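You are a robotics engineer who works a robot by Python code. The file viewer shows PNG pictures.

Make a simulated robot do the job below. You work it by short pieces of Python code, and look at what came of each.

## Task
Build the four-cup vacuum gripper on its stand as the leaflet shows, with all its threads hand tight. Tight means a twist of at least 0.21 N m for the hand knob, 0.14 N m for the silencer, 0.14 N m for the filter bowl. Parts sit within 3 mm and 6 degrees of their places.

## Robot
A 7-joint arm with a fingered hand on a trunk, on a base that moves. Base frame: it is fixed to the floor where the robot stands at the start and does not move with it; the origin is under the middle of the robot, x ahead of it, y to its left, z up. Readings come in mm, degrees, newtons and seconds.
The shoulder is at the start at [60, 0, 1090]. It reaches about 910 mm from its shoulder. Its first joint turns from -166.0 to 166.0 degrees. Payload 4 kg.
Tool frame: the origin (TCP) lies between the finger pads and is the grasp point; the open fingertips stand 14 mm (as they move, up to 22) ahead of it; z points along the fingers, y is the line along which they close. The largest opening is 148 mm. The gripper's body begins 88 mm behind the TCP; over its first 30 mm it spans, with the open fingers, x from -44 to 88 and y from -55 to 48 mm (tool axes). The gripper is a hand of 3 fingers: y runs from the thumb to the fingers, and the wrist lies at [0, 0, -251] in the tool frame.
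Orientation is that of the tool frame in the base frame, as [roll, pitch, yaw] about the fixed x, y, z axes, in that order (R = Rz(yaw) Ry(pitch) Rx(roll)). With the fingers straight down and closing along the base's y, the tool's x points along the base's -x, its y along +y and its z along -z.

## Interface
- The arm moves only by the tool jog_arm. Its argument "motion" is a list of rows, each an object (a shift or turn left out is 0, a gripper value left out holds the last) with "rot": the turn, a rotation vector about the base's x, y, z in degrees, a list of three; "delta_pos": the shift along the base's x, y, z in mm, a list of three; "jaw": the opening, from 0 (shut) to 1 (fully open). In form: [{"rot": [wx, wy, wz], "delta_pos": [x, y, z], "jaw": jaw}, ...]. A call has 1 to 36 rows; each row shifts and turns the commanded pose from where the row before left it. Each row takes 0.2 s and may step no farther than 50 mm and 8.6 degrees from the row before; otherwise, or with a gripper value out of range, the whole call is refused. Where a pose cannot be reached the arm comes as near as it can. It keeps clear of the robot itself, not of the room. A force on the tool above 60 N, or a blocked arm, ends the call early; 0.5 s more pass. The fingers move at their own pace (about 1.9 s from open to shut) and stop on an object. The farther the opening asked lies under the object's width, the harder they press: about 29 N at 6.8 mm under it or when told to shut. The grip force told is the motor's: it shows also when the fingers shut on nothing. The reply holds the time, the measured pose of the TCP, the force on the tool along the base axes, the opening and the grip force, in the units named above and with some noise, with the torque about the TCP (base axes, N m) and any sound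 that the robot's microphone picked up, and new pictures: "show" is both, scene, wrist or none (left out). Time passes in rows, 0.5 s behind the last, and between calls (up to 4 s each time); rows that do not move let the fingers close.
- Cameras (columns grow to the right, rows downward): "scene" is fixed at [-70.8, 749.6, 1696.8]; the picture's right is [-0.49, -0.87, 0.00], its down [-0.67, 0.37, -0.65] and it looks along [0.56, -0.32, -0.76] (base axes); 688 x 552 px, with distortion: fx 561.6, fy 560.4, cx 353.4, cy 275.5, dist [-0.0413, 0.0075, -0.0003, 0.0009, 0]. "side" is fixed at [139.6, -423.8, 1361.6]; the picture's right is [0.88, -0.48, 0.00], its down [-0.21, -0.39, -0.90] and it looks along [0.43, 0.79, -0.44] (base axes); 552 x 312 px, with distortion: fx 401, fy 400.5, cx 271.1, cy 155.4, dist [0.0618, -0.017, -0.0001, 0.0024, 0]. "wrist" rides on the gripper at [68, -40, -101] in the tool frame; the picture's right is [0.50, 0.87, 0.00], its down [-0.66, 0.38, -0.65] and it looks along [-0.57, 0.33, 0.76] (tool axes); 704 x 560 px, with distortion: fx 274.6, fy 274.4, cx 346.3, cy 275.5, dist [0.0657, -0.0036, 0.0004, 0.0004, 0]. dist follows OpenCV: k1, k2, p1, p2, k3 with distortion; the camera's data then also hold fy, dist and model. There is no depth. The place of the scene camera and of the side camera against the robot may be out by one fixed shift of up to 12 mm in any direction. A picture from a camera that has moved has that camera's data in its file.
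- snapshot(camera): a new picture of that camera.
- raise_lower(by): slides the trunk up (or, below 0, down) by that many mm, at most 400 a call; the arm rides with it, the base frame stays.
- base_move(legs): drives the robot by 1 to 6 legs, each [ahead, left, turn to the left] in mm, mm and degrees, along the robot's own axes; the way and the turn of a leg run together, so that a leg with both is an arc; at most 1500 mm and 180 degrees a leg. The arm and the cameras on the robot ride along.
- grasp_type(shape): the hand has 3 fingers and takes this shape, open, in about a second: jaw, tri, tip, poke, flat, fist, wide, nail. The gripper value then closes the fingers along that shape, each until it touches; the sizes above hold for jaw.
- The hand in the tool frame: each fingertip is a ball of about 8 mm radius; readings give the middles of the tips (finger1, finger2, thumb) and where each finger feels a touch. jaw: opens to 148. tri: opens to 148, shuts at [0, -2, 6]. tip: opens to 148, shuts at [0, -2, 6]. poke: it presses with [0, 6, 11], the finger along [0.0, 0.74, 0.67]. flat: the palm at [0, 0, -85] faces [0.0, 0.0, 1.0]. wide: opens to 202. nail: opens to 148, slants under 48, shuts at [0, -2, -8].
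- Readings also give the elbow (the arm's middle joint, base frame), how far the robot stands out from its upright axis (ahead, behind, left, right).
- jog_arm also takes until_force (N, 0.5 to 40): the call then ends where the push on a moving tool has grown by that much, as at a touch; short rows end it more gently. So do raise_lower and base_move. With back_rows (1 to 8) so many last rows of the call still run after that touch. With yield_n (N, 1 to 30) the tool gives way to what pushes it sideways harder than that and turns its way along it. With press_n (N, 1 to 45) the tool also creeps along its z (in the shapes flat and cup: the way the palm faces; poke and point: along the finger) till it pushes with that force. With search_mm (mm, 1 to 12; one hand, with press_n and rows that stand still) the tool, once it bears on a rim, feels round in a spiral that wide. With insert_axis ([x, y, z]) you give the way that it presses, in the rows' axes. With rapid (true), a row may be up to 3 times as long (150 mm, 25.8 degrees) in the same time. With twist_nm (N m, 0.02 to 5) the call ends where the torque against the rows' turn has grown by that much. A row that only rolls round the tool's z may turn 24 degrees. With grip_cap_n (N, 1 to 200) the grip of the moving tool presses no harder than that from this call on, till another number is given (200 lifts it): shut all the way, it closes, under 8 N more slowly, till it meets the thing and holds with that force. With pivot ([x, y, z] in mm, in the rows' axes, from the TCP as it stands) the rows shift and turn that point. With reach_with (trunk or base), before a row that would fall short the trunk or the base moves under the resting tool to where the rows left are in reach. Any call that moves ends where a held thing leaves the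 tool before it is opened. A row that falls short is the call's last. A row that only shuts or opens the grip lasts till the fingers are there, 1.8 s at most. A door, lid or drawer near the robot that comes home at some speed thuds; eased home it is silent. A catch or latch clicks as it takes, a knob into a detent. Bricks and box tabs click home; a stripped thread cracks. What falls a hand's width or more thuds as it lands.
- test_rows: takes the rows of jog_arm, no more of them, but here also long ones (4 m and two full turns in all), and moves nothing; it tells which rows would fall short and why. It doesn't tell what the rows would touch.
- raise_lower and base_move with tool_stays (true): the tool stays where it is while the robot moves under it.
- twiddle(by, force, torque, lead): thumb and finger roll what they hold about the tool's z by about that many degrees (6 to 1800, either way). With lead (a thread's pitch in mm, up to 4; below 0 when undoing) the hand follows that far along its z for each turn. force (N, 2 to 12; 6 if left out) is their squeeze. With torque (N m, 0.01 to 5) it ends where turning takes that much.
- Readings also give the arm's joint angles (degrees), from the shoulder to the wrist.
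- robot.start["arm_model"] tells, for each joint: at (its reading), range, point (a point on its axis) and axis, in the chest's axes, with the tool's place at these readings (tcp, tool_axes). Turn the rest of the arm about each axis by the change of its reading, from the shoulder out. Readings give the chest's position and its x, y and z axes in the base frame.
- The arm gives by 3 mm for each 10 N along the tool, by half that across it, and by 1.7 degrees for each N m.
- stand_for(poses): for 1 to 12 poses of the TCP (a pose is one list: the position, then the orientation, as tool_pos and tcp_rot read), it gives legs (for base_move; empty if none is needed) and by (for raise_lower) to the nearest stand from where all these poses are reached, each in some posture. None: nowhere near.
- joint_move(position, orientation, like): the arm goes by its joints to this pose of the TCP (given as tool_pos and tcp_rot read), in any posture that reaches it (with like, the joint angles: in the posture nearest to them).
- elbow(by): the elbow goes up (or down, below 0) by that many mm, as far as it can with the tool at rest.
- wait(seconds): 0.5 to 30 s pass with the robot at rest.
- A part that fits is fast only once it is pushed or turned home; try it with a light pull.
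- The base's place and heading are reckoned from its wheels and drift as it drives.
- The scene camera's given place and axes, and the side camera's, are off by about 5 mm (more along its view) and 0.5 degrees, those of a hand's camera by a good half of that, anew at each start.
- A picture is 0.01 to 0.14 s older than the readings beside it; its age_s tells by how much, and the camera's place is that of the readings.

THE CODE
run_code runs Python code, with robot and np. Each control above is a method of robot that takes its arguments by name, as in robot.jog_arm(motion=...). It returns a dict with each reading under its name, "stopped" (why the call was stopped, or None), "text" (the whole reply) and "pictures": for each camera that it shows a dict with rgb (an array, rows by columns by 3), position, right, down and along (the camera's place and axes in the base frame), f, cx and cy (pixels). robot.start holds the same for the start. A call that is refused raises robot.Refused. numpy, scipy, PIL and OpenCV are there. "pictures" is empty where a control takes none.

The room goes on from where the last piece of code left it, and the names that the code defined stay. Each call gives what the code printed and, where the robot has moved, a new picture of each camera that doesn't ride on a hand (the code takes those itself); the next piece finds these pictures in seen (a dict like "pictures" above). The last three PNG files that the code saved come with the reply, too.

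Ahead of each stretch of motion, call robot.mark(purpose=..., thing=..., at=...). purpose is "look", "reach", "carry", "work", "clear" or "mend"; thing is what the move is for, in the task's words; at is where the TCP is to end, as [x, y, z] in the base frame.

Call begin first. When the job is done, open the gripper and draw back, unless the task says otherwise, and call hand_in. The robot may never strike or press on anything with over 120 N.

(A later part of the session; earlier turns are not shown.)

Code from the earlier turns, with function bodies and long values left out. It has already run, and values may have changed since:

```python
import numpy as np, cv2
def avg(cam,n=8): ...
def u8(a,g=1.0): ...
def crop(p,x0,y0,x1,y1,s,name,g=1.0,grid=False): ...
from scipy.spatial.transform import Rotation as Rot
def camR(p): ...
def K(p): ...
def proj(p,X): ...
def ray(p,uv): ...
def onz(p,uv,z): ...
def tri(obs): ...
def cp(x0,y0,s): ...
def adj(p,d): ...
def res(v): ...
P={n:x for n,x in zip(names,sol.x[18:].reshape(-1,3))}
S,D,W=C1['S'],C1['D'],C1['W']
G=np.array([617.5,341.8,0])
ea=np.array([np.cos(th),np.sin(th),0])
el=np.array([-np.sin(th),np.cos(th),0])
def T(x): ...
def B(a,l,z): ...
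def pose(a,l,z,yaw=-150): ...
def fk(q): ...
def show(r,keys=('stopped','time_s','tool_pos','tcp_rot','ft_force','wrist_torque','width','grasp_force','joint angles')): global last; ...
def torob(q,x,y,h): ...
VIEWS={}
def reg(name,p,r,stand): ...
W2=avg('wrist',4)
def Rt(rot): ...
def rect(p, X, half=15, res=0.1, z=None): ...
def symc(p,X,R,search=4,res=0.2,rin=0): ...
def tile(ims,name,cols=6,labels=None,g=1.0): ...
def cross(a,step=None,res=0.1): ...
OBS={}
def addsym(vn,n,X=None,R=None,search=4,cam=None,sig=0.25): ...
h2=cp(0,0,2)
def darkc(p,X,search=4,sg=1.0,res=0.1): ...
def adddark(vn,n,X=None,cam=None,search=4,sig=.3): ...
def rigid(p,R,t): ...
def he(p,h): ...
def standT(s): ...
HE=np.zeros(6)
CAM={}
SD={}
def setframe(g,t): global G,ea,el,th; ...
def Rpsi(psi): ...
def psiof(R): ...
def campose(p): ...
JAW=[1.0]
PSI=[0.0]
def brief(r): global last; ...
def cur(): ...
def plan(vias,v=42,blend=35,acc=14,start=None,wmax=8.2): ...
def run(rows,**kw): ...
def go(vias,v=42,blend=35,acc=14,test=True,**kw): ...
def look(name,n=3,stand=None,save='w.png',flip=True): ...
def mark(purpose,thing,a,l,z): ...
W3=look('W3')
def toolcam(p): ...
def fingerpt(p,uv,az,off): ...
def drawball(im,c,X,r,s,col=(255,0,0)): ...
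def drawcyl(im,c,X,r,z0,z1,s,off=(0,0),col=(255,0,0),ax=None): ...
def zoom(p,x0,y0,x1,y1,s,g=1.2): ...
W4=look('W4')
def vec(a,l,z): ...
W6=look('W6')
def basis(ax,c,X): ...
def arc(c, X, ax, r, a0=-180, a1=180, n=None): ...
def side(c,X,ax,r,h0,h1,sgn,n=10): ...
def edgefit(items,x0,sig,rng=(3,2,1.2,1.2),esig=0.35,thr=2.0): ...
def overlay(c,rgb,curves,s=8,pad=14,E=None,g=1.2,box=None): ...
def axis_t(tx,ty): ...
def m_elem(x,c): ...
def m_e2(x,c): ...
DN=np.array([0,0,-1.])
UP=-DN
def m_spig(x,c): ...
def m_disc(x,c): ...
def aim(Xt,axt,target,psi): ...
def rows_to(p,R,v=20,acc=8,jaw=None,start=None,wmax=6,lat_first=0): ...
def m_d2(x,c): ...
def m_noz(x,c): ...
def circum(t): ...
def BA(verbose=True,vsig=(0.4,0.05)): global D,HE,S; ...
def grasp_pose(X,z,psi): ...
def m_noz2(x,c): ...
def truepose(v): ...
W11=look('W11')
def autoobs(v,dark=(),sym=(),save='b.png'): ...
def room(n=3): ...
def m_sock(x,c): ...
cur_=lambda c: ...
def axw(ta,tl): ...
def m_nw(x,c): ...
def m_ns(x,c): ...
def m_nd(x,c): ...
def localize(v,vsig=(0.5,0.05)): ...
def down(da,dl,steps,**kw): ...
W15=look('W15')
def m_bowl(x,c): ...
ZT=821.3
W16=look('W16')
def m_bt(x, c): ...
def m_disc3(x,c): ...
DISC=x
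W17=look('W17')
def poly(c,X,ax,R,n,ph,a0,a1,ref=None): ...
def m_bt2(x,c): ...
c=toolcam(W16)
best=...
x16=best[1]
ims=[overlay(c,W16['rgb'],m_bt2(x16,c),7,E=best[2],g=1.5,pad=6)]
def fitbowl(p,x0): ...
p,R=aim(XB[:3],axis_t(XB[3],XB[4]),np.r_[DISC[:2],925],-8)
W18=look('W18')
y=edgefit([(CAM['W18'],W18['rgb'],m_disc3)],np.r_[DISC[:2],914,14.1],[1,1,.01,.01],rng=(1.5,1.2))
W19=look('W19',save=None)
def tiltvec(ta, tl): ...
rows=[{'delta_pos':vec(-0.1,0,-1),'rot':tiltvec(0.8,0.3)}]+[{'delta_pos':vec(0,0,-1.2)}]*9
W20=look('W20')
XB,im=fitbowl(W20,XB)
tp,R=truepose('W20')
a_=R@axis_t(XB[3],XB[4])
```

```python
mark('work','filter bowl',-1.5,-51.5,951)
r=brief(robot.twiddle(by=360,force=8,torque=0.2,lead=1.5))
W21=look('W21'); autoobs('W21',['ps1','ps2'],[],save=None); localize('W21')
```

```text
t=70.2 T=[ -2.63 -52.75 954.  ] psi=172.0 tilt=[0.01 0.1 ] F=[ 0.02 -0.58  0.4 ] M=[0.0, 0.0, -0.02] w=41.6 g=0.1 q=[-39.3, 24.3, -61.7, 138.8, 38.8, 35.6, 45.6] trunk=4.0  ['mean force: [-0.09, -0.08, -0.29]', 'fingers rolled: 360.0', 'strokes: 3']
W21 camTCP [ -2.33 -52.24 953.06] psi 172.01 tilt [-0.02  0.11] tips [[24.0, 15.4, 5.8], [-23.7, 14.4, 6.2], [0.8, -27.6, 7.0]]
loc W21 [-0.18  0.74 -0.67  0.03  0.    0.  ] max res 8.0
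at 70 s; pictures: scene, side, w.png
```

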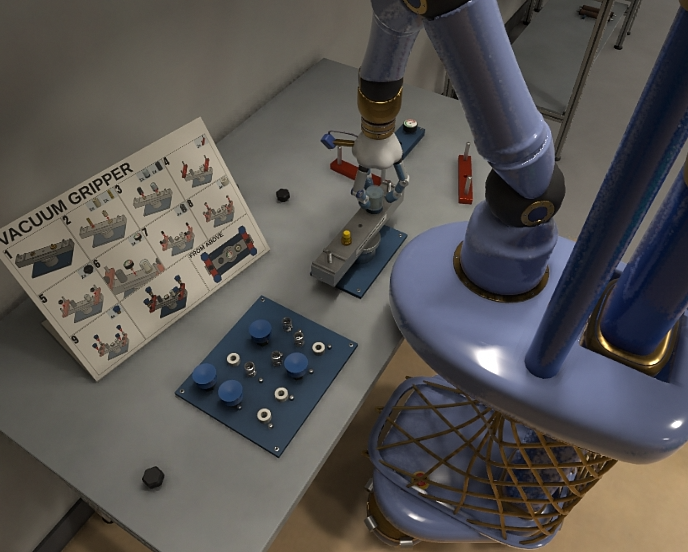

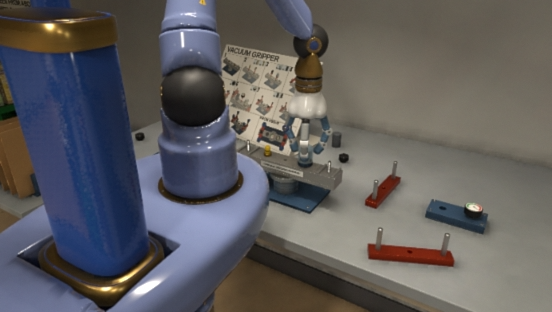

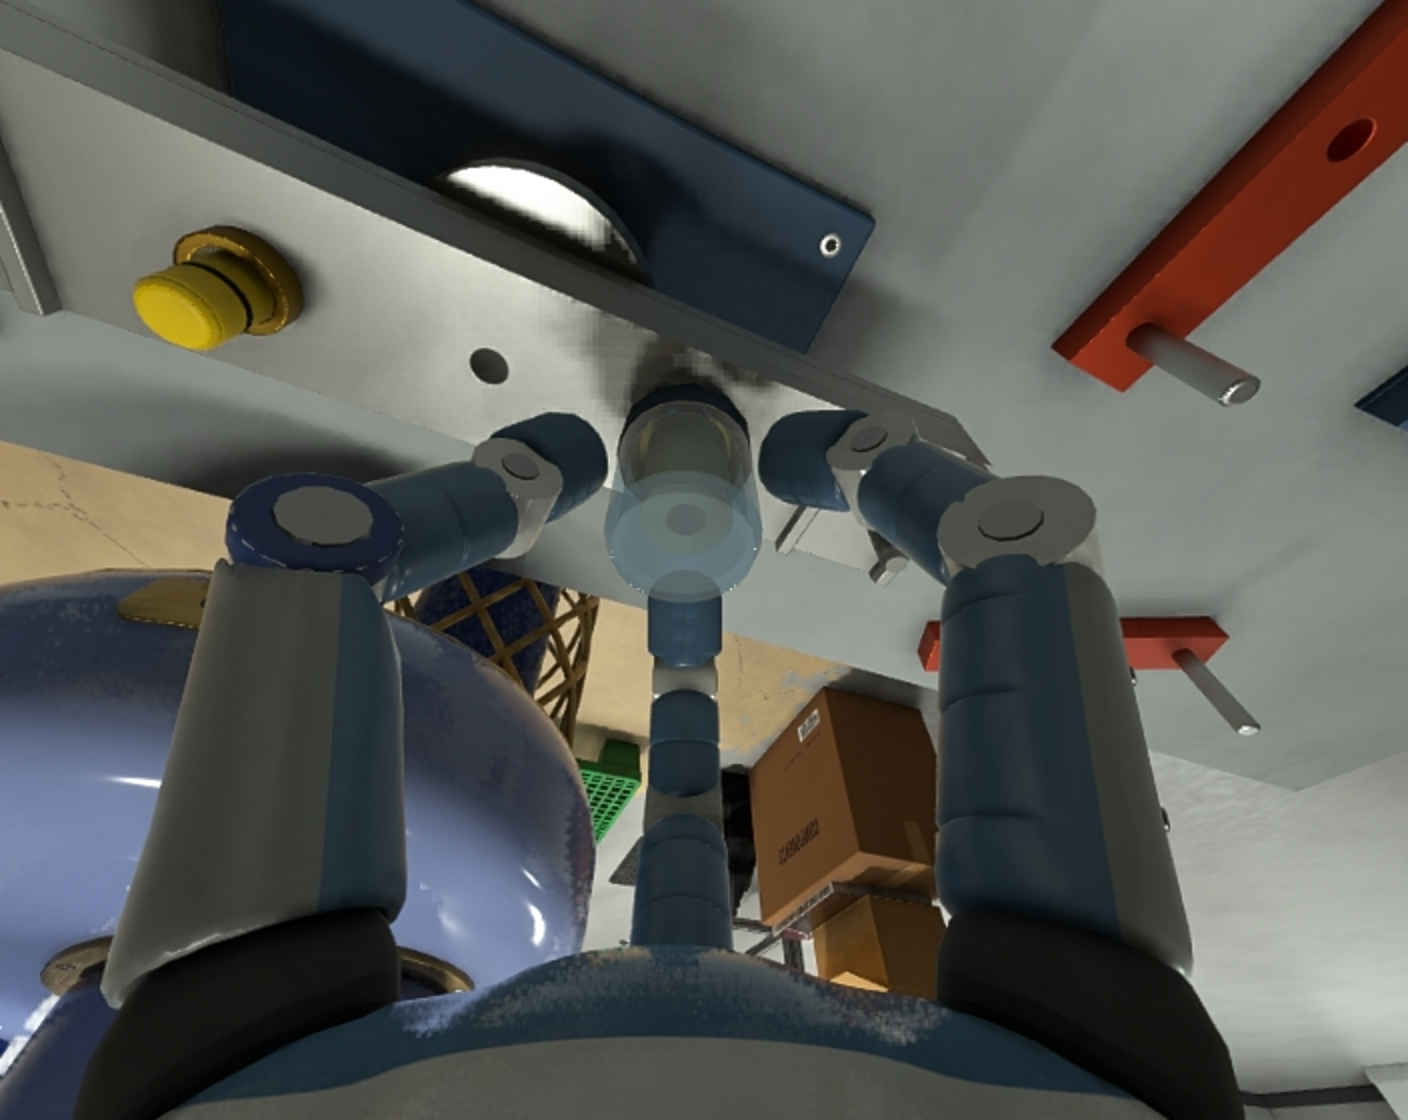

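```python
PSI[0]=-188.0; JAW[0]=41.6/148
for n in ('ps1','ps2'): del OBS[('W21',n)]
CAM['W21']=he(W21,HE); autoobs('W21',['ps3'],['ghole'])
for n,xy in {'Bnear':(1241,391),'Bh':(1352,139),'A1':(1248,730),'studRtop':(888,573)}.items(): OBS[('W21',n)]=(np.array(h2(*xy)),0.6)
for v in ('W18','W19','W20'):
    for n in ('ps1','ps2'): OBS.pop((v,n),None)
BA()
for n in ['ghole','spig','sock','studRtop','studLtop','ps1','ps2','ps3','ps4']: print(n,T(P[n]),SD[n])
print(toolcam(W21)['position'])
x=edgefit([(CAM[v],VIEWS[v]['rgb'],m_disc) for v in ('W1','W2','W6')]+[(CAM[v],VIEWS[v]['rgb'],lambda x,c:m_disc(x,c)[1:]) for v in ('W7','W8','W12','W13')],DISC,[2,2,1,1,.3,2,1],rng=(2,1.2)); print('disc',T(x[:3]),x[3:]); DISC=x
autoobs('W20',['ps1','ps2'],[],save=None); localize('W20')
def m_bw(x,c):
    X=x[:3]; return [poly(c,X,UP,18.95,12,x[3],-60,60),arc(c,X+UP*44.98,UP,16.9,130,230),side(c,X,UP,17.9,39,43,1,4),side(c,X,UP,17.9,39,43,-1,4)]
def bowlz(v):
    best=None
    for ph in (0,10,20):
        x=edgefit([(CAM[v],VIEWS[v]['rgb'],m_bw)],np.r_[DISC[:2],916,ph],[.15,.15,3,8],rng=(3,2,1.2))
        if best is None or edgefit.rms<best[0]: best=(edgefit.rms,x,edgefit.M[0])
    print(v,'bowl bottom',T(best[1][:3]),best[1][3],best[0]); return overlay(CAM[v],VIEWS[v]['rgb'],m_bw(best[1],CAM[v]),7,E=best[2],pad=6,g=1.4)
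tile([bowlz('W20'),bowlz('W21')],'a.png')
```

```text
HE [ 2.8  -1.22  0.07 -0.23  0.05  0.07] sd [0.28 0.63 0.72 0.06 0.06 0.05] ST {0: array([ 1.06, -6.77, -0.98]), 1: array([-0.37, -1.8 , -0.01])} rms 0.5849923638291283
S [15.23 -4.74 -3.84 -0.22  0.27 -1.17] {'studLtop': [1.3, -0.8]}
W1 [-0.   -0.    0.67  0.03  0.01 -0.  ] {}
W12 [-0.36  0.65 -0.3   0.02  0.   -0.06] {}
W21 [-0.13 -0.12  0.1   0.01  0.02  0.  ] {'studRtop': [1.6, -2.6]}
W3 [-0.23  0.27 -0.14  0.01  0.02 -0.01] {'ts4': [0.6, 0.1]}
W7 [-0.1   0.2   0.6   0.04  0.01  0.  ] {}
ghole [ -1.89   2.36 912.45] [0.25 0.23 1.01]
spig [ -2.57 -52.1  935.28] [0.39 0.36 1.14]
sock [ -1.94  54.55 918.94] [0.39 0.45 1.21]
studRtop [  -2.91 -114.35  941.27] [0.43 0.28 1.08]
studLtop [ -3.32 113.1  941.06] [0.36 0.86 1.08]
ps1 [-50.   -87.87 832.73] [0.29 0.26 1.09]
ps2 [-49.97  87.15 832.71] [0.3  0.34 1.09]
ps3 [ 45.94 -88.1  832.71] [0.31 0.34 1.1 ]
ps4 [ 46.16  87.35 832.72] [0.64 0.67 1.1 ]
[  70.66  -37.61 -100.35]
disc [ -2.22 -52.33 919.5 ] [ 14.11 913.82 932.     3.5 ]
loc W20 [ 0.97 -0.09  0.49  0.01 -0.01 -0.01] max res 0.7
W20 bowl bottom [ -0.01 -50.93 913.54] 23.62598639877613 0.28001508230922534
W21 bowl bottom [ -2.48 -52.78 915.84] 23.793103909927435 0.29790301082100784
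at 70 s; pictures: b.png, a.png
```

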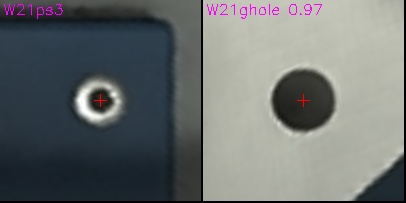

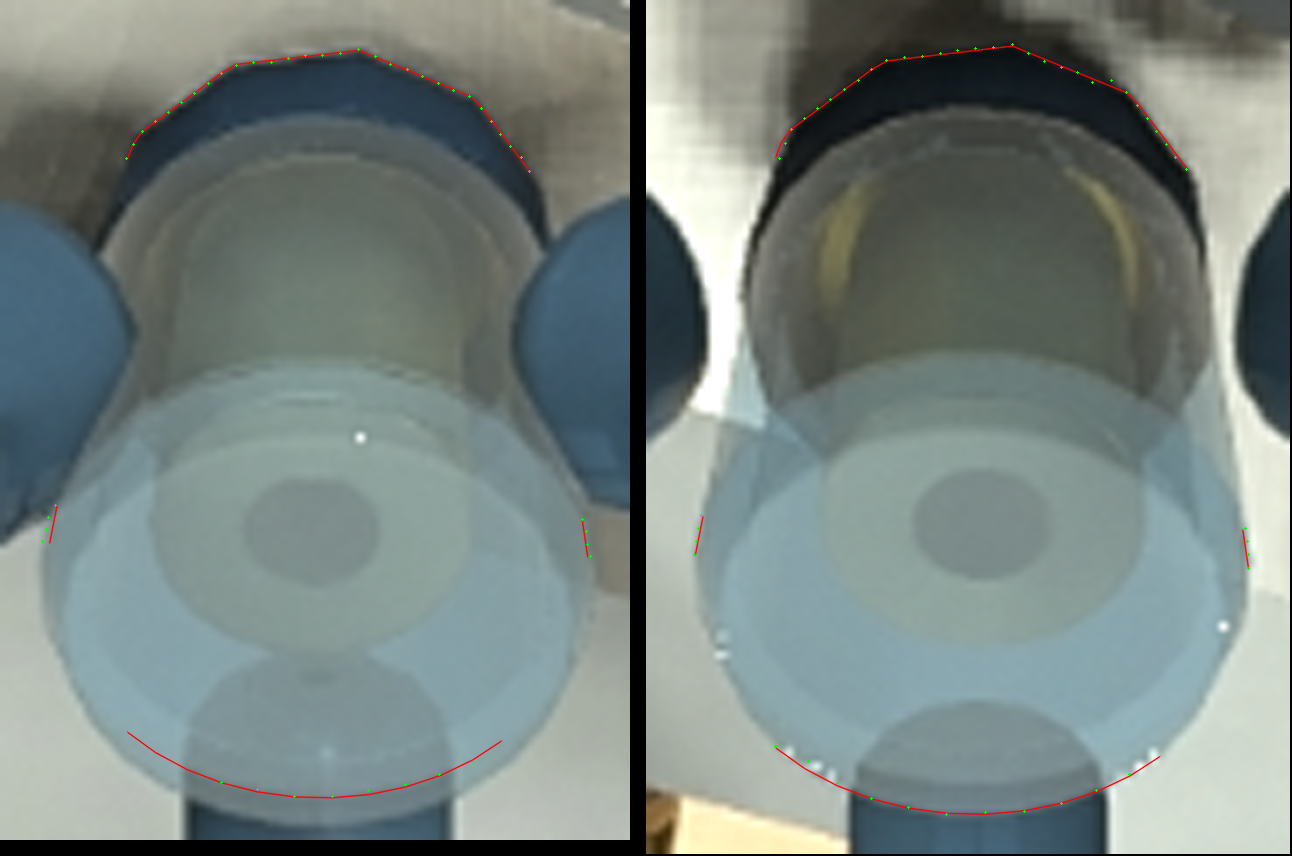

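```python
del OBS[('W21','studRtop')]
r=brief(robot.twiddle(by=1080,force=8,torque=0.2,lead=1.5))
W22=look('W22')
```

```text
t=126.2 T=[ -1.05 -52.36 948.5 ] psi=-149.0 tilt=[-0.89  0.51] F=[0.59 0.25 0.6 ] M=[0.0, 0.0, 0.04] w=41.2 g=0.1 q=[-14.5, 16.7, -33.4, 138.2, 18.9, 30.1, 25.5] trunk=3.0 the twist at the wrist rose to the torque asked for ['mean force: [0.15, 0.05, 0.21]', 'fingers rolled: 737.0', 'strokes: 7', 'stopped: the twist at the wrist rose to the torque asked for']
W22 camTCP [ -1.92 -52.71 948.27] psi -149.04 tilt [-0.83  0.58] tips [[24.7, 13.6, 6.1], [-23.7, 14.4, 6.2], [0.8, -27.6, 7.0]]
at 126 s; pictures: scene, side, w.png
```

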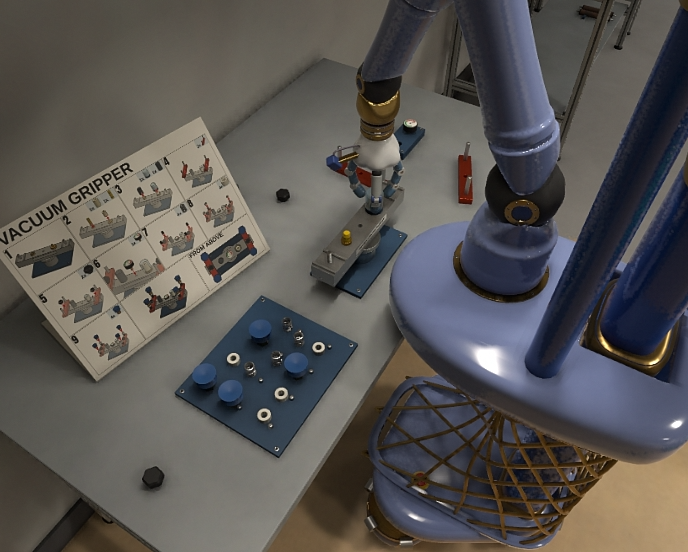

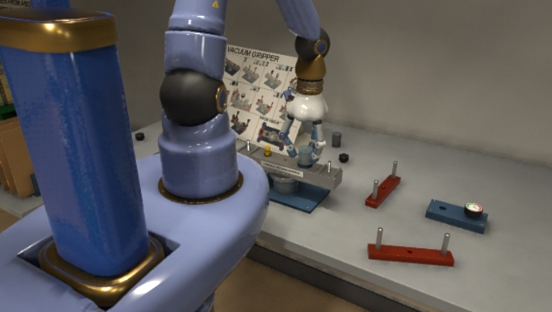

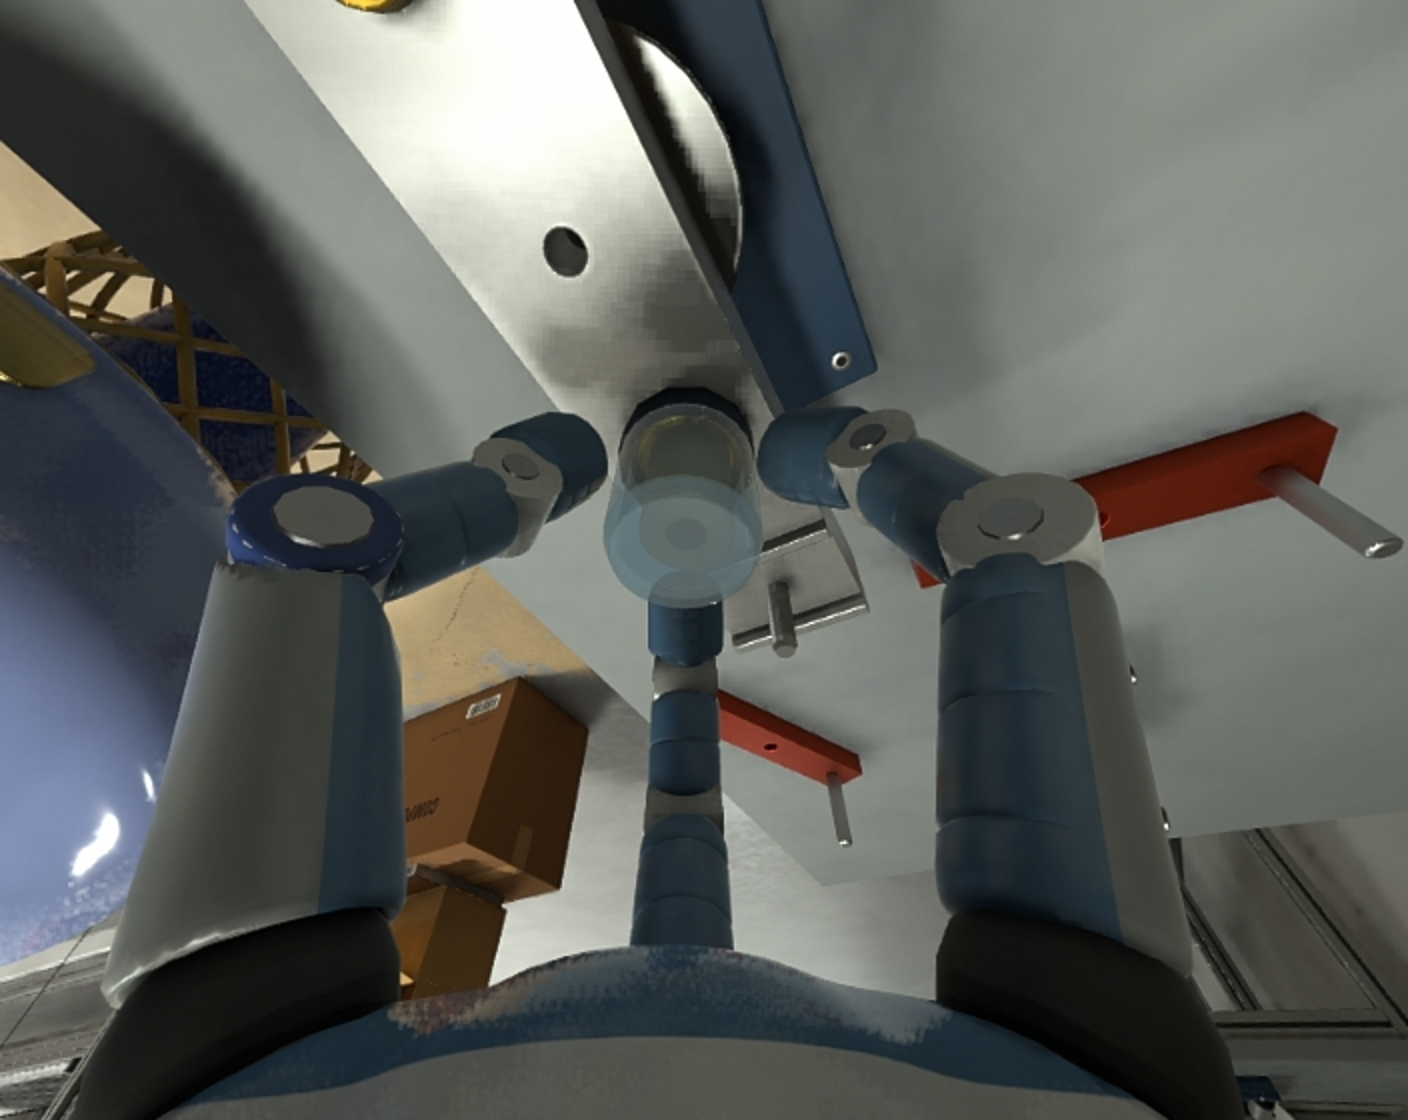

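```python
JAW[0]=41.2/148
autoobs('W22',['ps3'],['ghole'])
for n,xy in {'Bfar':(1385,547),'A1':(845,843),'Ah':(770,747),'studRtop':(785,650)}.items(): OBS[('W22',n)]=(np.array(h2(*xy)),0.6)
BA()
for n in ['ghole','spig','sock','studRtop','studLtop','A1','A2','Ah','Bh','Bnear','Bfar','knob1']: print(n,T(P[n]),SD[n])
ims=[bowlz('W22')]
def m_sil(x,c):
    X=x[:3]; return [arc(c,X+UP*.3,UP,x[3],-70,70),side(c,X,UP,x[3],4,38,1),side(c,X,UP,x[3],4,38,-1),arc(c,X+UP*x[4],UP,x[3]-.5,115,245)]
for v in ('W17','W18','W20'): 
    if v not in {a for a,b in OBS}: CAM[v]=he(VIEWS[v],HE)
vs=('W1','W2','W6','W7','W8','W17','D','W0')
x=edgefit([(CAM[v],VIEWS[v]['rgb'],m_sil) for v in vs],np.r_[P['sil'][:2],821.3,13,43],[4,4,.5,2,3],rng=(3,2,1.2)); print(T(x[:3]),x[3:],edgefit.sd,edgefit.rms); SIL=x
tile(ims,'a.png')
tile([overlay(CAM[v],VIEWS[v]['rgb'],m_sil(x,CAM[v]),8,pad=5,E=E,g=1.5) for v,E in zip(vs,edgefit.M)],'b.png',4)
```

```text
HE [ 2.37 -0.94  0.38 -0.18  0.08  0.11] sd [0.23 0.62 0.71 0.05 0.05 0.05] ST {0: array([ 0.79, -6.98, -0.97]), 1: array([-0.37, -1.7 , -0.01])} rms 0.5291914485203341
W1 [-0.   -0.    0.78  0.02  0.01 -0.  ] {}
W12 [-0.44  0.69 -0.34  0.02  0.   -0.06] {}
W20 [ 0.82 -0.07  0.28  0.01 -0.03 -0.02] {}
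W8 [ 0.05  0.14 -0.65 -0.01  0.   -0.03] {}
ghole [ -1.69   2.34 912.55] [0.2  0.18 0.99]
spig [ -2.14 -52.26 934.89] [0.36 0.34 1.13]
sock [ -1.61  54.57 918.6 ] [0.36 0.43 1.19]
studRtop [  -1.8  -114.89  940.02] [0.3  0.24 1.  ]
studLtop [ -2.43 114.22 939.94] [0.32 0.65 1.01]
A1 [ -68.38 -391.46  885.49] [0.53 0.61 0.99]
A2 [-119.57 -278.02  885.48] [0.75 0.64 0.99]
Ah [ -93.29 -335.24  836.55] [0.7  0.62 1.01]
Bh [ 123.   -216.54  836.48] [0.29 0.32 0.99]
Bnear [  61.25 -211.38  885.49] [0.34 0.31 0.99]
Bfar [ 184.57 -221.66  885.56] [0.32 0.33 0.98]
knob1 [237.12 -61.41 838.38] [0.85 0.65 1.23]
W22 bowl bottom [ -2.06 -53.06 913.02] 18.54447902248784 0.24082135874326152
[328.99   1.57 820.95] [14.3  44.84] [0.23 0.19 0.22 0.06 0.15] 0.22464227125896666
at 126 s; pictures: a.png, b.png
```

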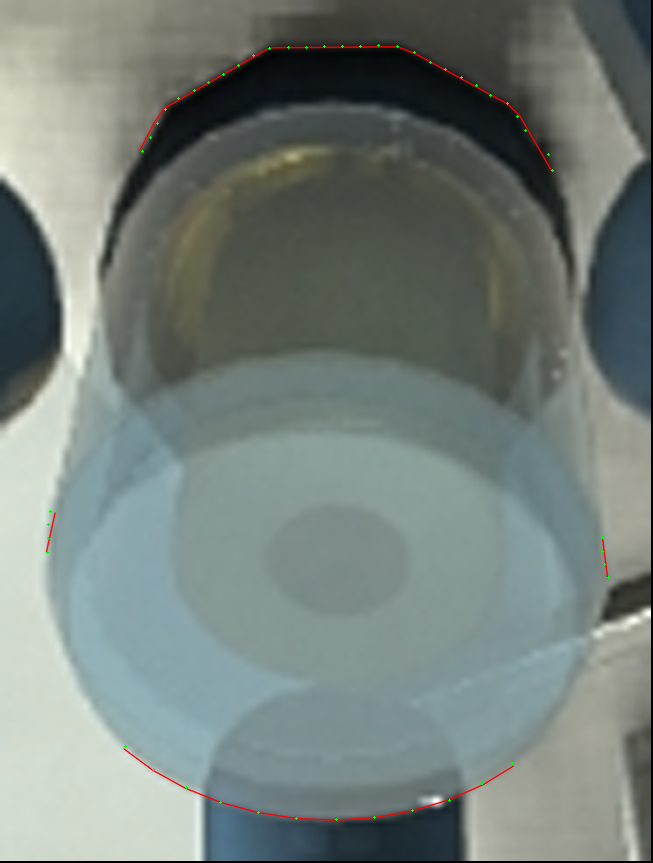

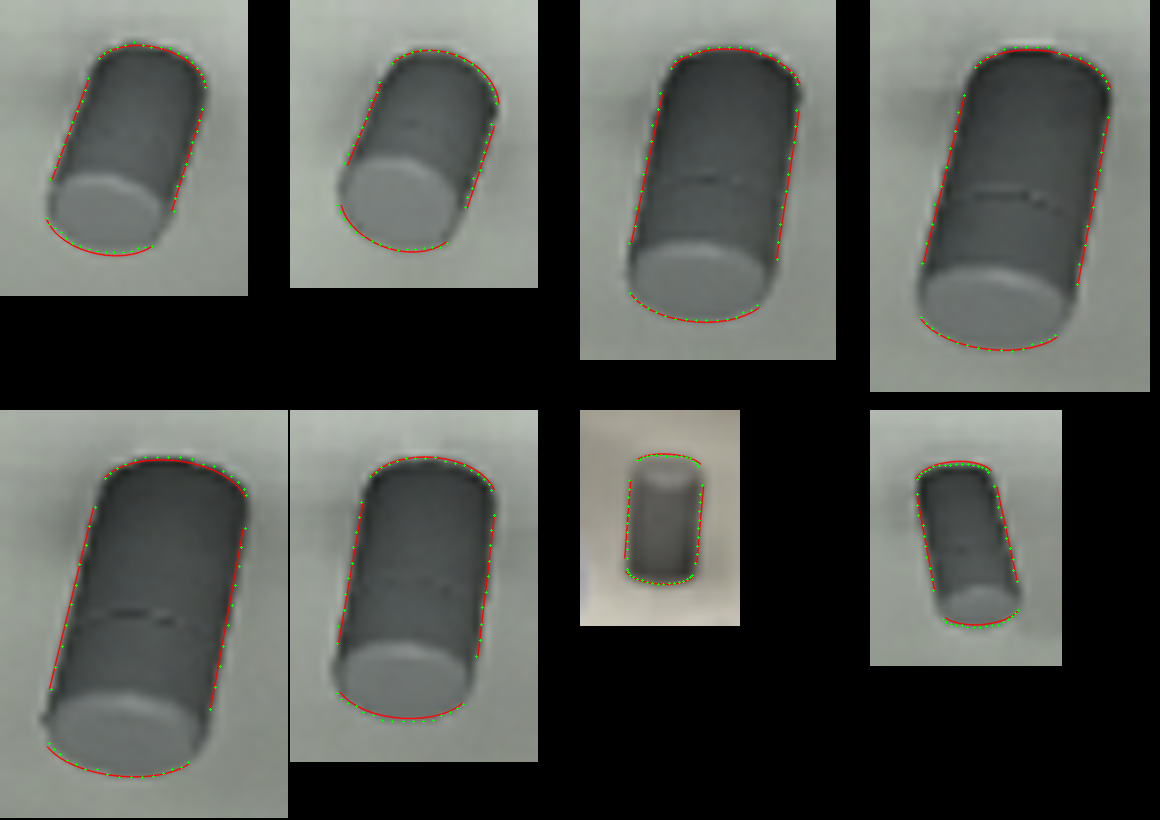

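```python
LF={}
LF['br']=tri([(CAM['W1'],h2(667,519)),(CAM['W2'],h2(693,404)),(S,(270,250))])
LF['tr']=tri([(CAM['W1'],h2(516,895)),(CAM['W2'],h2(543,740)),(S,(200.5,117))])
LF['rr']=onz(CAM['W2'],h2(574,528),821)
LF['bl']=onz(S,(97,382),821)
for k,v in LF.items(): print(k,T(v))
print('chest',T(last['chest position']))
s=T(SIL[:3])
for psi in (-60,-30,0):
    rows=plan([(-2,-52,1005,-140,44),(s[0]-50,-30,960,psi-10,46),(s[0],s[1],915,psi,46)],blend=[30,60])
    print(psi,len(rows),robot.test_rows(motion=rows)['text'])
```

```text
br [167.36  86.59 826.01]
tr [ 312.5    59.4  1086.68]
rr [357.95  53.04 821.  ]
bl [242.72 497.52 821.  ]
chest [-347.83   23.48 1152.1 ]
-60 14 every row is in reach
fingertips at the last pose, as now bent (base frame): [[890.0, 514.0, 910.0], [932.0, 489.0, 910.0], [890.0, 465.0, 910.0]]
-30 18 every row is in reach
fingertips at the last pose, as now bent (base frame): [[879.0, 504.0, 910.0], [928.0, 503.0, 910.0], [903.0, 461.0, 910.0]]
0 22 every row is in reach
fingertips at the last pose, as now bent (base frame): [[875.0, 490.0, 910.0], [918.0, 513.0, 910.0], [917.0, 465.0, 910.0]]
at 126 s; pictures: scene, side
```

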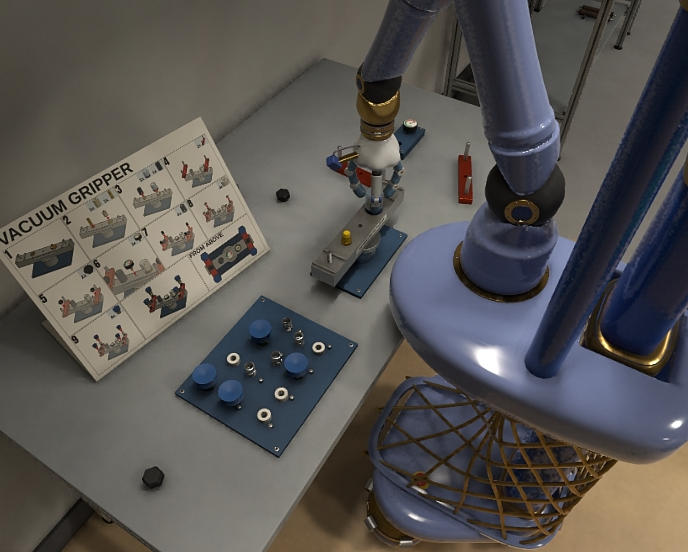

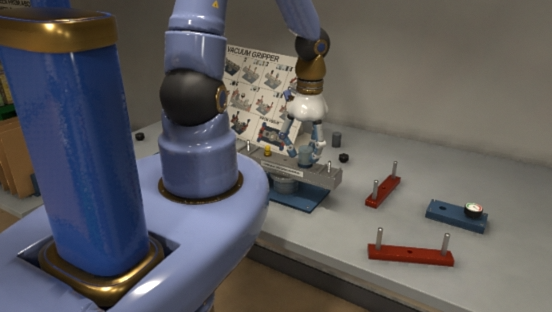

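```python
for p,f1,tb in [(W2,[(1102,352),(1144,510)],[(244,352),(200,510)]),(W15,[(897,427),(1042,514)],[(487,455),(279,511)]),(W3,[(884,430),(1027,516)],[(504,460),(302,514)]),(W21,[(868,438),(1011,517)],[(520,466),(322,514)]),(W4,[(852,442),(991,521)],[(531,469),(338,519)]),(W16,[(847,448),(987,523)],[(549,478),(362,521)]),(W6,[(801,465),(932,533)],[(568,486),(390,526)]),(W11,[(791,470),(919,537)],[(592,496),(420,533)])]:
    t=p['tips']
    print('tip r',np.round([np.hypot(*t[0,:2]),np.hypot(*t[2,:2])],1),'f1',[np.round(fingerpt(p,h2(*u),np.radians(30),10),1) for u in f1],'th',[np.round(fingerpt(p,h2(*u),np.radians(-90),10),1) for u in tb])
s22,d22=room(2)
crop(s22,310,30,450,230,6,'a.png',1.3); crop(d22,260,20,360,170,8,'b.png',1.3)
```

```text
tip r [82.5 81.9] f1 [array([ 77. , -19.1]), array([ 66. , -49.8])] th [array([ 77.2, -19.3]), array([ 65.8, -49.4])]
tip r [34.6 34.7] f1 [array([ 49. , -14.4]), array([ 58.1, -45.2])] th [array([ 43.2, -18.5]), array([ 60.2, -45.8])]
tip r [33.2 32. ] f1 [array([ 47. , -13.6]), array([ 56.6, -44.6])] th [array([ 40.5, -17.9]), array([ 58.1, -45. ])]
tip r [28.5 27.6] f1 [array([ 44.2, -13.7]), array([ 55.1, -43.8])] th [array([ 37.8, -17.6]), array([ 56.5, -43.9])]
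tip r [25.8 26.1] f1 [array([ 41.5, -12.7]), array([ 53. , -43.3])] th [array([ 35.9, -17.1]), array([ 54.8, -43.8])]
tip r [23.6 22.2] f1 [array([ 40.3, -13.8]), array([ 52.5, -43.4])] th [array([ 32.6, -17.4]), array([ 52.5, -42.7])]
tip r [14.  18.1] f1 [array([ 31.8, -12.5]), array([ 46.2, -41.5])] th [array([ 29. , -17.3]), array([ 49.5, -41.9])]
tip r [12.9 11.6] f1 [array([ 29.8, -12.6]), array([ 44.5, -41.3])] th [array([ 24.4, -17.1]), array([ 46. , -41.2])]
at 126 s; pictures: a.png, b.png
```

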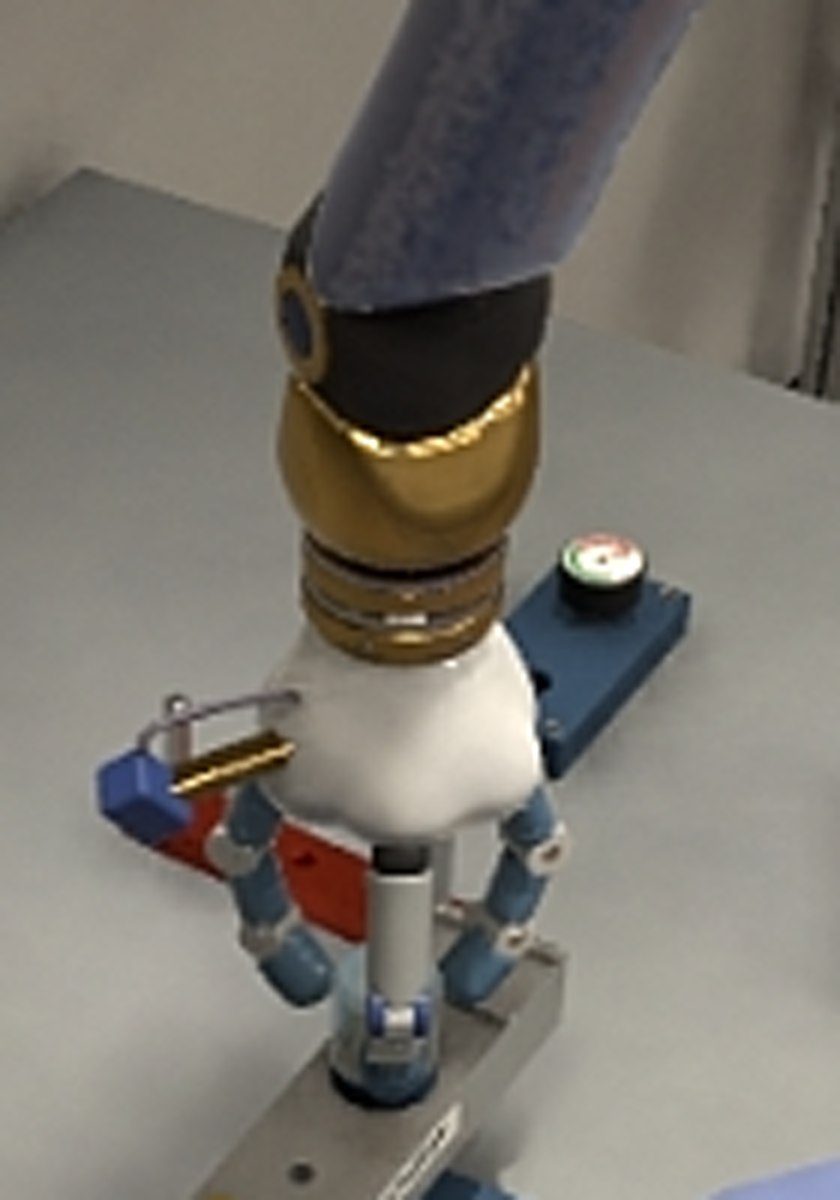

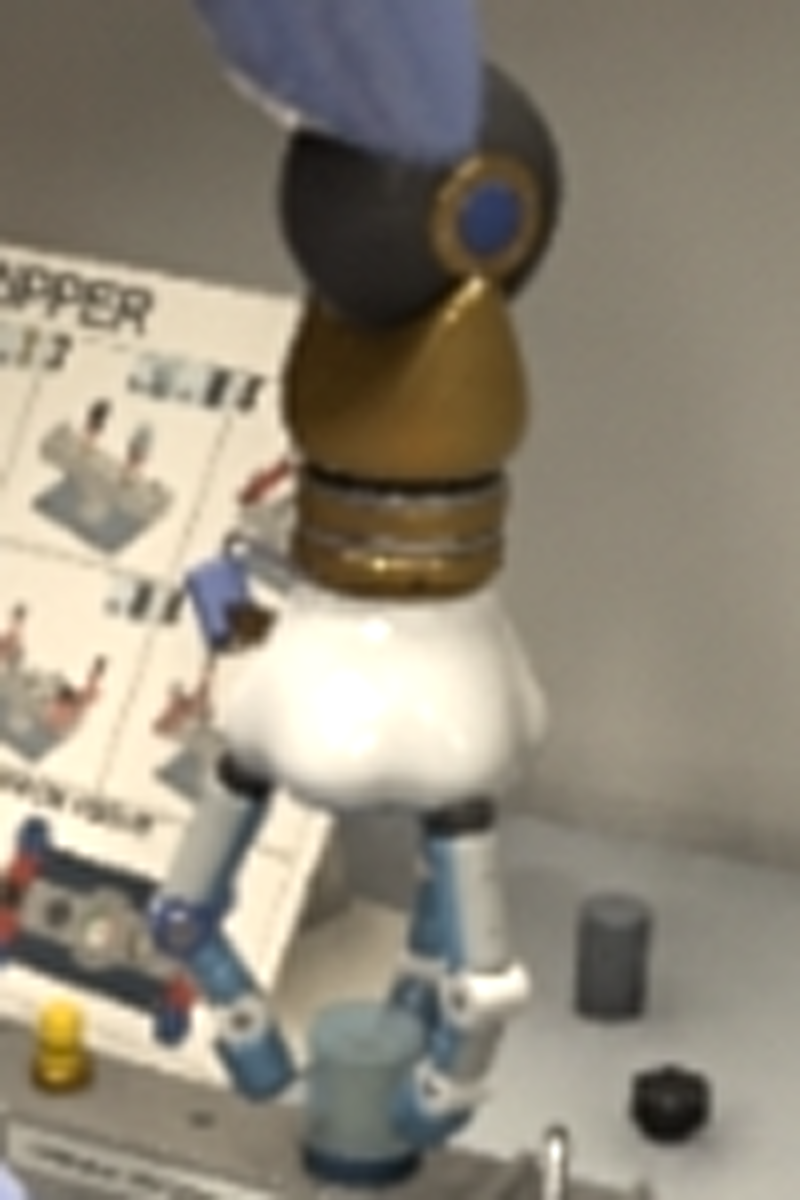

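```python
def seg(a,b,ra,rb,n=8):
    s=np.linspace(0,1,n)[:,None]; return np.c_[np.array(a)+(np.array(b)-np.array(a))*s,ra+(rb-ra)*s]
def handmodel(w,fingers_only=False):
    rt=w/2+8; out=[]
    for az,thumb in ((30,0),(150,0),(-90,1)):
        u=np.array([np.cos(np.radians(az)),np.sin(np.radians(az)),0]); Z=np.array([0,0,1.])
        dj=np.interp(rt,[8,12,24,34,82],[22,24.7,34,43,77] if thumb else [26,29.3,40.3,48.5,77]); dz=np.interp(rt,[30,82],[-17.5 if thumb else -13.3,-19.2])
        mj=np.interp(rt,[8,12,24,34,55,82],[43,45.5,53,59,65,66]); mz=np.interp(rt,[12,82],[-41.3,-49.6])
        out+=[seg(u*rt+Z*5,u*dj+Z*dz,9.5,10),seg(u*dj+Z*dz,u*mj+Z*mz,10,11,10),seg(u*mj+Z*mz,u*42-Z*92,11,11)]
    if not fingers_only:
        out+=[np.array([[0,0,-112,46],[75,-44,-110,20],[50,-29,-115,12]]),seg([0,0,-140],[0,0,-251],36,38,10)]
    return np.vstack(out)
def cyl(a,l,z0,z1,r):
    t=np.linspace(0,2*np.pi,24,endpoint=False); pts=[]
    for z in np.linspace(z0,z1,max(2,int((z1-z0)/4))): pts.append(np.c_[a+r*np.cos(t),l+r*np.sin(t),np.full(24,z)])
    for rr in np.arange(0,r,4): pts.append(np.c_[a+rr*np.cos(t),l+rr*np.sin(t),np.full(24,z1)])
    return np.vstack(pts)
def box(a0,a1,l0,l1,z,st=5): 
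    A,L=np.meshgrid(np.linspace(a0,a1,int(abs(a1-a0)/st)+2),np.linspace(l0,l1,int(abs(l1-l0)/st)+2)); return np.c_[A.ravel(),L.ravel(),np.full(A.size,z)]
u_,v_=np.meshgrid(np.linspace(0,1,60),np.linspace(0,1,50))
OB={'leaflet':T(LF['br'])+u_.reshape(-1,1)*(T(LF['bl'])-T(LF['br']))+v_.reshape(-1,1)*(T(LF['tr'])-T(LF['br'])),
 'beam':box(-27,23,-137,137,916),'bowl':cyl(-2,-52.5,913,960,18.5),'noz':cyl(-1.7,54.3,913,938,8),'studR':cyl(-1.8,-115,913,940,5),'studL':cyl(-2.4,114.3,913,940,5),
 'knob1':cyl(237,-61.4,821,839,17),'knob2':cyl(31,573,821,839,17),'gauge':cyl(98,-420,839,865,18)}
for n in ('A1','A2','Bnear','Bfar'): q=T(P[n]); OB[n]=cyl(q[0],q[1],837,886,5)
for n in ('cup1','cup2','cup3','cup4'): q=T(P[n]); OB[n]=cyl(q[0],q[1],845,872,19)
from scipy.spatial import cKDTree
Mt=np.array([ea,el,[0,0,1.]])
def clearance(poses,skip=(),held=None,thr=25):
    res={}
    for k,o in OB.items():
        if k in skip: continue
        tr=cKDTree(o); best=(1e9,0)
        for i,(p,R,w) in enumerate(poses):
            H=handmodel(w)
            if held is not None: H=np.vstack([H,held])
            X=(p+H[:,:3]@R.T-G)@Mt.T; d=(tr.query(X)[0]-H[:,3]).min()
            if d<best[0]: best=(round(float(d),1),i)
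        if best[0]<thr: res[k]=best
    return res
def rowposes(rows,start=None,w=None):
    p,R=start or cur(); w0=w; w=JAW[0]*148 if w is None else w; out=[]
    for r in rows:
        d=np.array(r.get('delta_pos',[0,0,0])); rv=np.radians(r.get('rot',[0,0,0]))
        if w0 is None and 'jaw' in r: w=r['jaw']*148
        for k in range(3):
            p=p+d/3; R=Rot.from_rotvec(rv/3).as_matrix()@R; out.append((p,R,w))
    return out
def go(vias,v=42,blend=35,acc=14,skip=(),held=None,w=None,minc=4,dry=False,**kw):
    rows=plan(vias,v,blend,acc)
    t=robot.test_rows(motion=rows[:36])['text']; cl=clearance(rowposes(rows,w=w),skip,held); print(len(rows),'rows; clearance',cl)
    if not t.startswith('every row'): print(t); raise RuntimeError('not in reach')
    if any(x[0]<minc for x in cl.values()): raise RuntimeError('too close')
    if dry: return rows
    return run(rows,**kw)
s=T(SIL[:3]); OB['sil']=cyl(s[0],s[1],821,866,14.3)
print(clearance([(B(s[0],s[1],z),Rpsi(5),44) for z in (860,880,900,920)]))
mark('reach','silencer',s[0],s[1],858)
go([(-2,-52.5,1000,-140,46),(150,-55,985,-25,46),(285,-28,925,3,46),(s[0]-4,s[1]-3,897,5,46)],blend=[25,60,30],minc=0)
W23=look('W23')
```

```text
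{'leaflet': (22.6, 0), 'sil': (6.4, 0)}
23 rows; clearance {'beam': (21.3, 0), 'bowl': (1.0, 1), 'studR': (23.9, 0), 'sil': (19.0, 68)}
t=131.3 T=[323.56  -1.5  895.9 ] psi=5.2 tilt=[-0.21  0.08] F=[-0.66  0.25 -0.5 ] M=[-0.02, -0.02, -0.02] w=45.9 g=0.0 q=[3.2, 62.1, -0.5, 58.1, 0.6, 60.0, -98.0] trunk=3.0  ["joints allow a turn about the tool's z of: [290.0, -90.0]"]
W23 camTCP [322.43  -2.12 893.91] psi 5.16 tilt [-0.19  0.15] tips [[27.1, 16.1, 5.9], [-26.0, 14.6, 5.8], [0.1, -30.8, 6.0]]
at 131 s; pictures: scene, side, w.png
```

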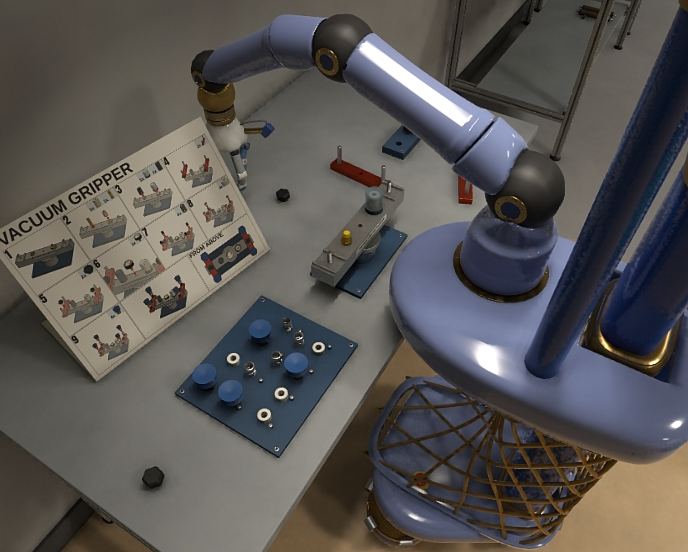

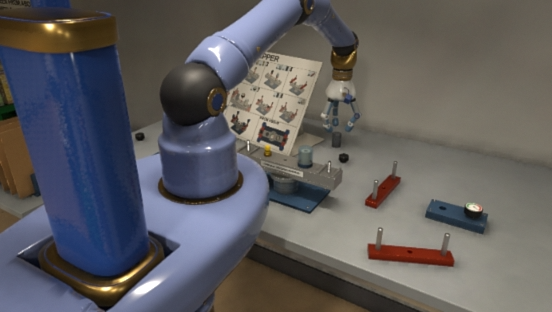

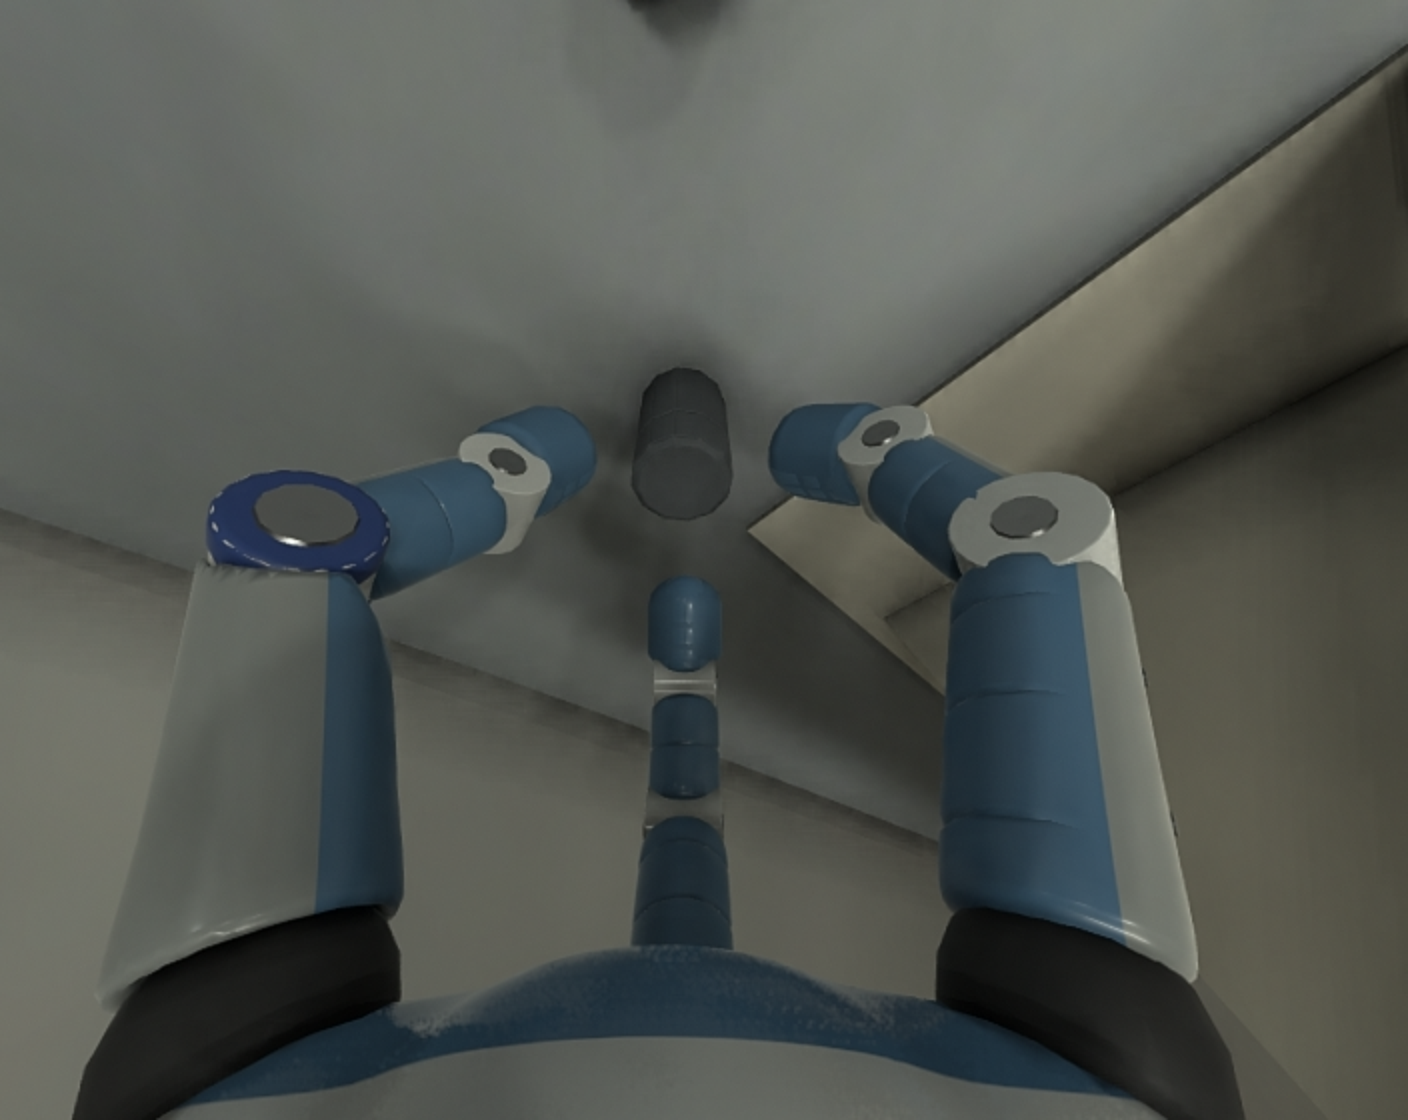

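```python
vs=('W23','W1','W2','W6','W7','W8','D')
SIL=edgefit([(CAM[v],VIEWS[v]['rgb'],m_sil) for v in vs],SIL,[2,2,.3,1,2],rng=(3,2,1.2)); print(T(SIL[:3]),SIL[3:],edgefit.rms)
ims=[overlay(CAM['W23'],W23['rgb'],m_sil(SIL,CAM['W23']),7,pad=6,E=edgefit.M[0],g=2)]
def pick(X,z,psi,wopen,cap=12,v=22,wmid=None,start=None,maxoff=4):
    p,R=grasp_pose(X,z,psi)
    run(rows_to(p,R,v=v,acc=9,jaw=wopen,lat_first=.5,start=start))
    p0,R0=cur(); d=p-p0; print('left to go',T(G+d))
    if np.linalg.norm(d)>maxoff or last['stopped']: raise RuntimeError('off')
    rows=[{'delta_pos':(d*.85).tolist(),'jaw':(wmid or wopen-4)/148}] if np.linalg.norm(d)>.7 else []
    return run(rows+[{'jaw':0.0},{}],grip_cap_n=cap)
GC=np.array([0,-0.5,0.])
pick(SIL,ZT+32+5.5,5,40)
W24=look('W24')
def m_st(x,c):
    ax=-axis_t(x[3],x[4]); X=x[:3]
    return [arc(c,X+ax*.3,ax,x[5],-50,50),arc(c,X+ax*x[6],ax,x[5]-.5,100,260),arc(c,X+ax*x[6],ax,x[5]-.7,-60,60)]
c=toolcam(W24); cc,rr=circum(W24['tips']); zb=W24['tp'][2]-ZT
XS=edgefit([(c,W24['rgb'],m_st)],[cc[0],cc[1],zb,0,0,14.2,SIL[4]],[1,1,.5,1,1,.2,.5]); print(cc,rr,zb,XS,edgefit.rms)
tile(ims+[overlay(c,W24['rgb'],m_st(XS,c),7,E=edgefit.M[0],g=2,pad=6)],'a.png')
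```

```text
[327.91   1.22 821.32] [14.2  44.73] 0.27171442991922784
t=132.4 T=[331.74   3.03 862.1 ] psi=5.1 tilt=[ 0.13 -0.29] F=[-0.5  -0.29  0.5 ] M=[-0.02, 0.01, 0.01] w=40.8 g=0.1 q=[2.7, 66.5, -0.5, 55.2, 0.2, 58.2, -97.2] trunk=3.0  ["joints allow a turn about the tool's z of: [290.0, -90.0]"]
left to go [-0.47  0.34 -2.7 ]
t=134.0 T=[329.8    2.61 859.2 ] psi=5.1 tilt=[ 0.13 -0.29] F=[-0.36 -0.03  0.  ] M=[0.03, 0.0, 0.0] w=24.1 g=11.8 q=[2.6, 66.7, -0.5, 55.4, 0.2, 57.8, -97.1] trunk=3.0  ['mean force: [0.36, -0.2, 0.21]', 'touch: [[13.0, 7.1, 4.8], [-11.6, 7.0, 5.2], [-0.4, -13.3, 6.4]]', "joints allow a turn about the tool's z of: [290.0, -90.0]"]
W24 camTCP [329.15   2.64 859.47] psi 5.14 tilt [ 0.2  -0.31] tips [[16.5, 9.7, 4.6], [-17.0, 9.8, 4.4], [0.3, -18.8, 5.9]]
[-0.28  0.38  4.97] 19.191441097429234 38.174537281837615 [-0.61  1.35 38.06 -1.79  1.8  14.44 44.49] 0.46850421055234776
at 134 s; pictures: scene, side, w.png, a.png
```

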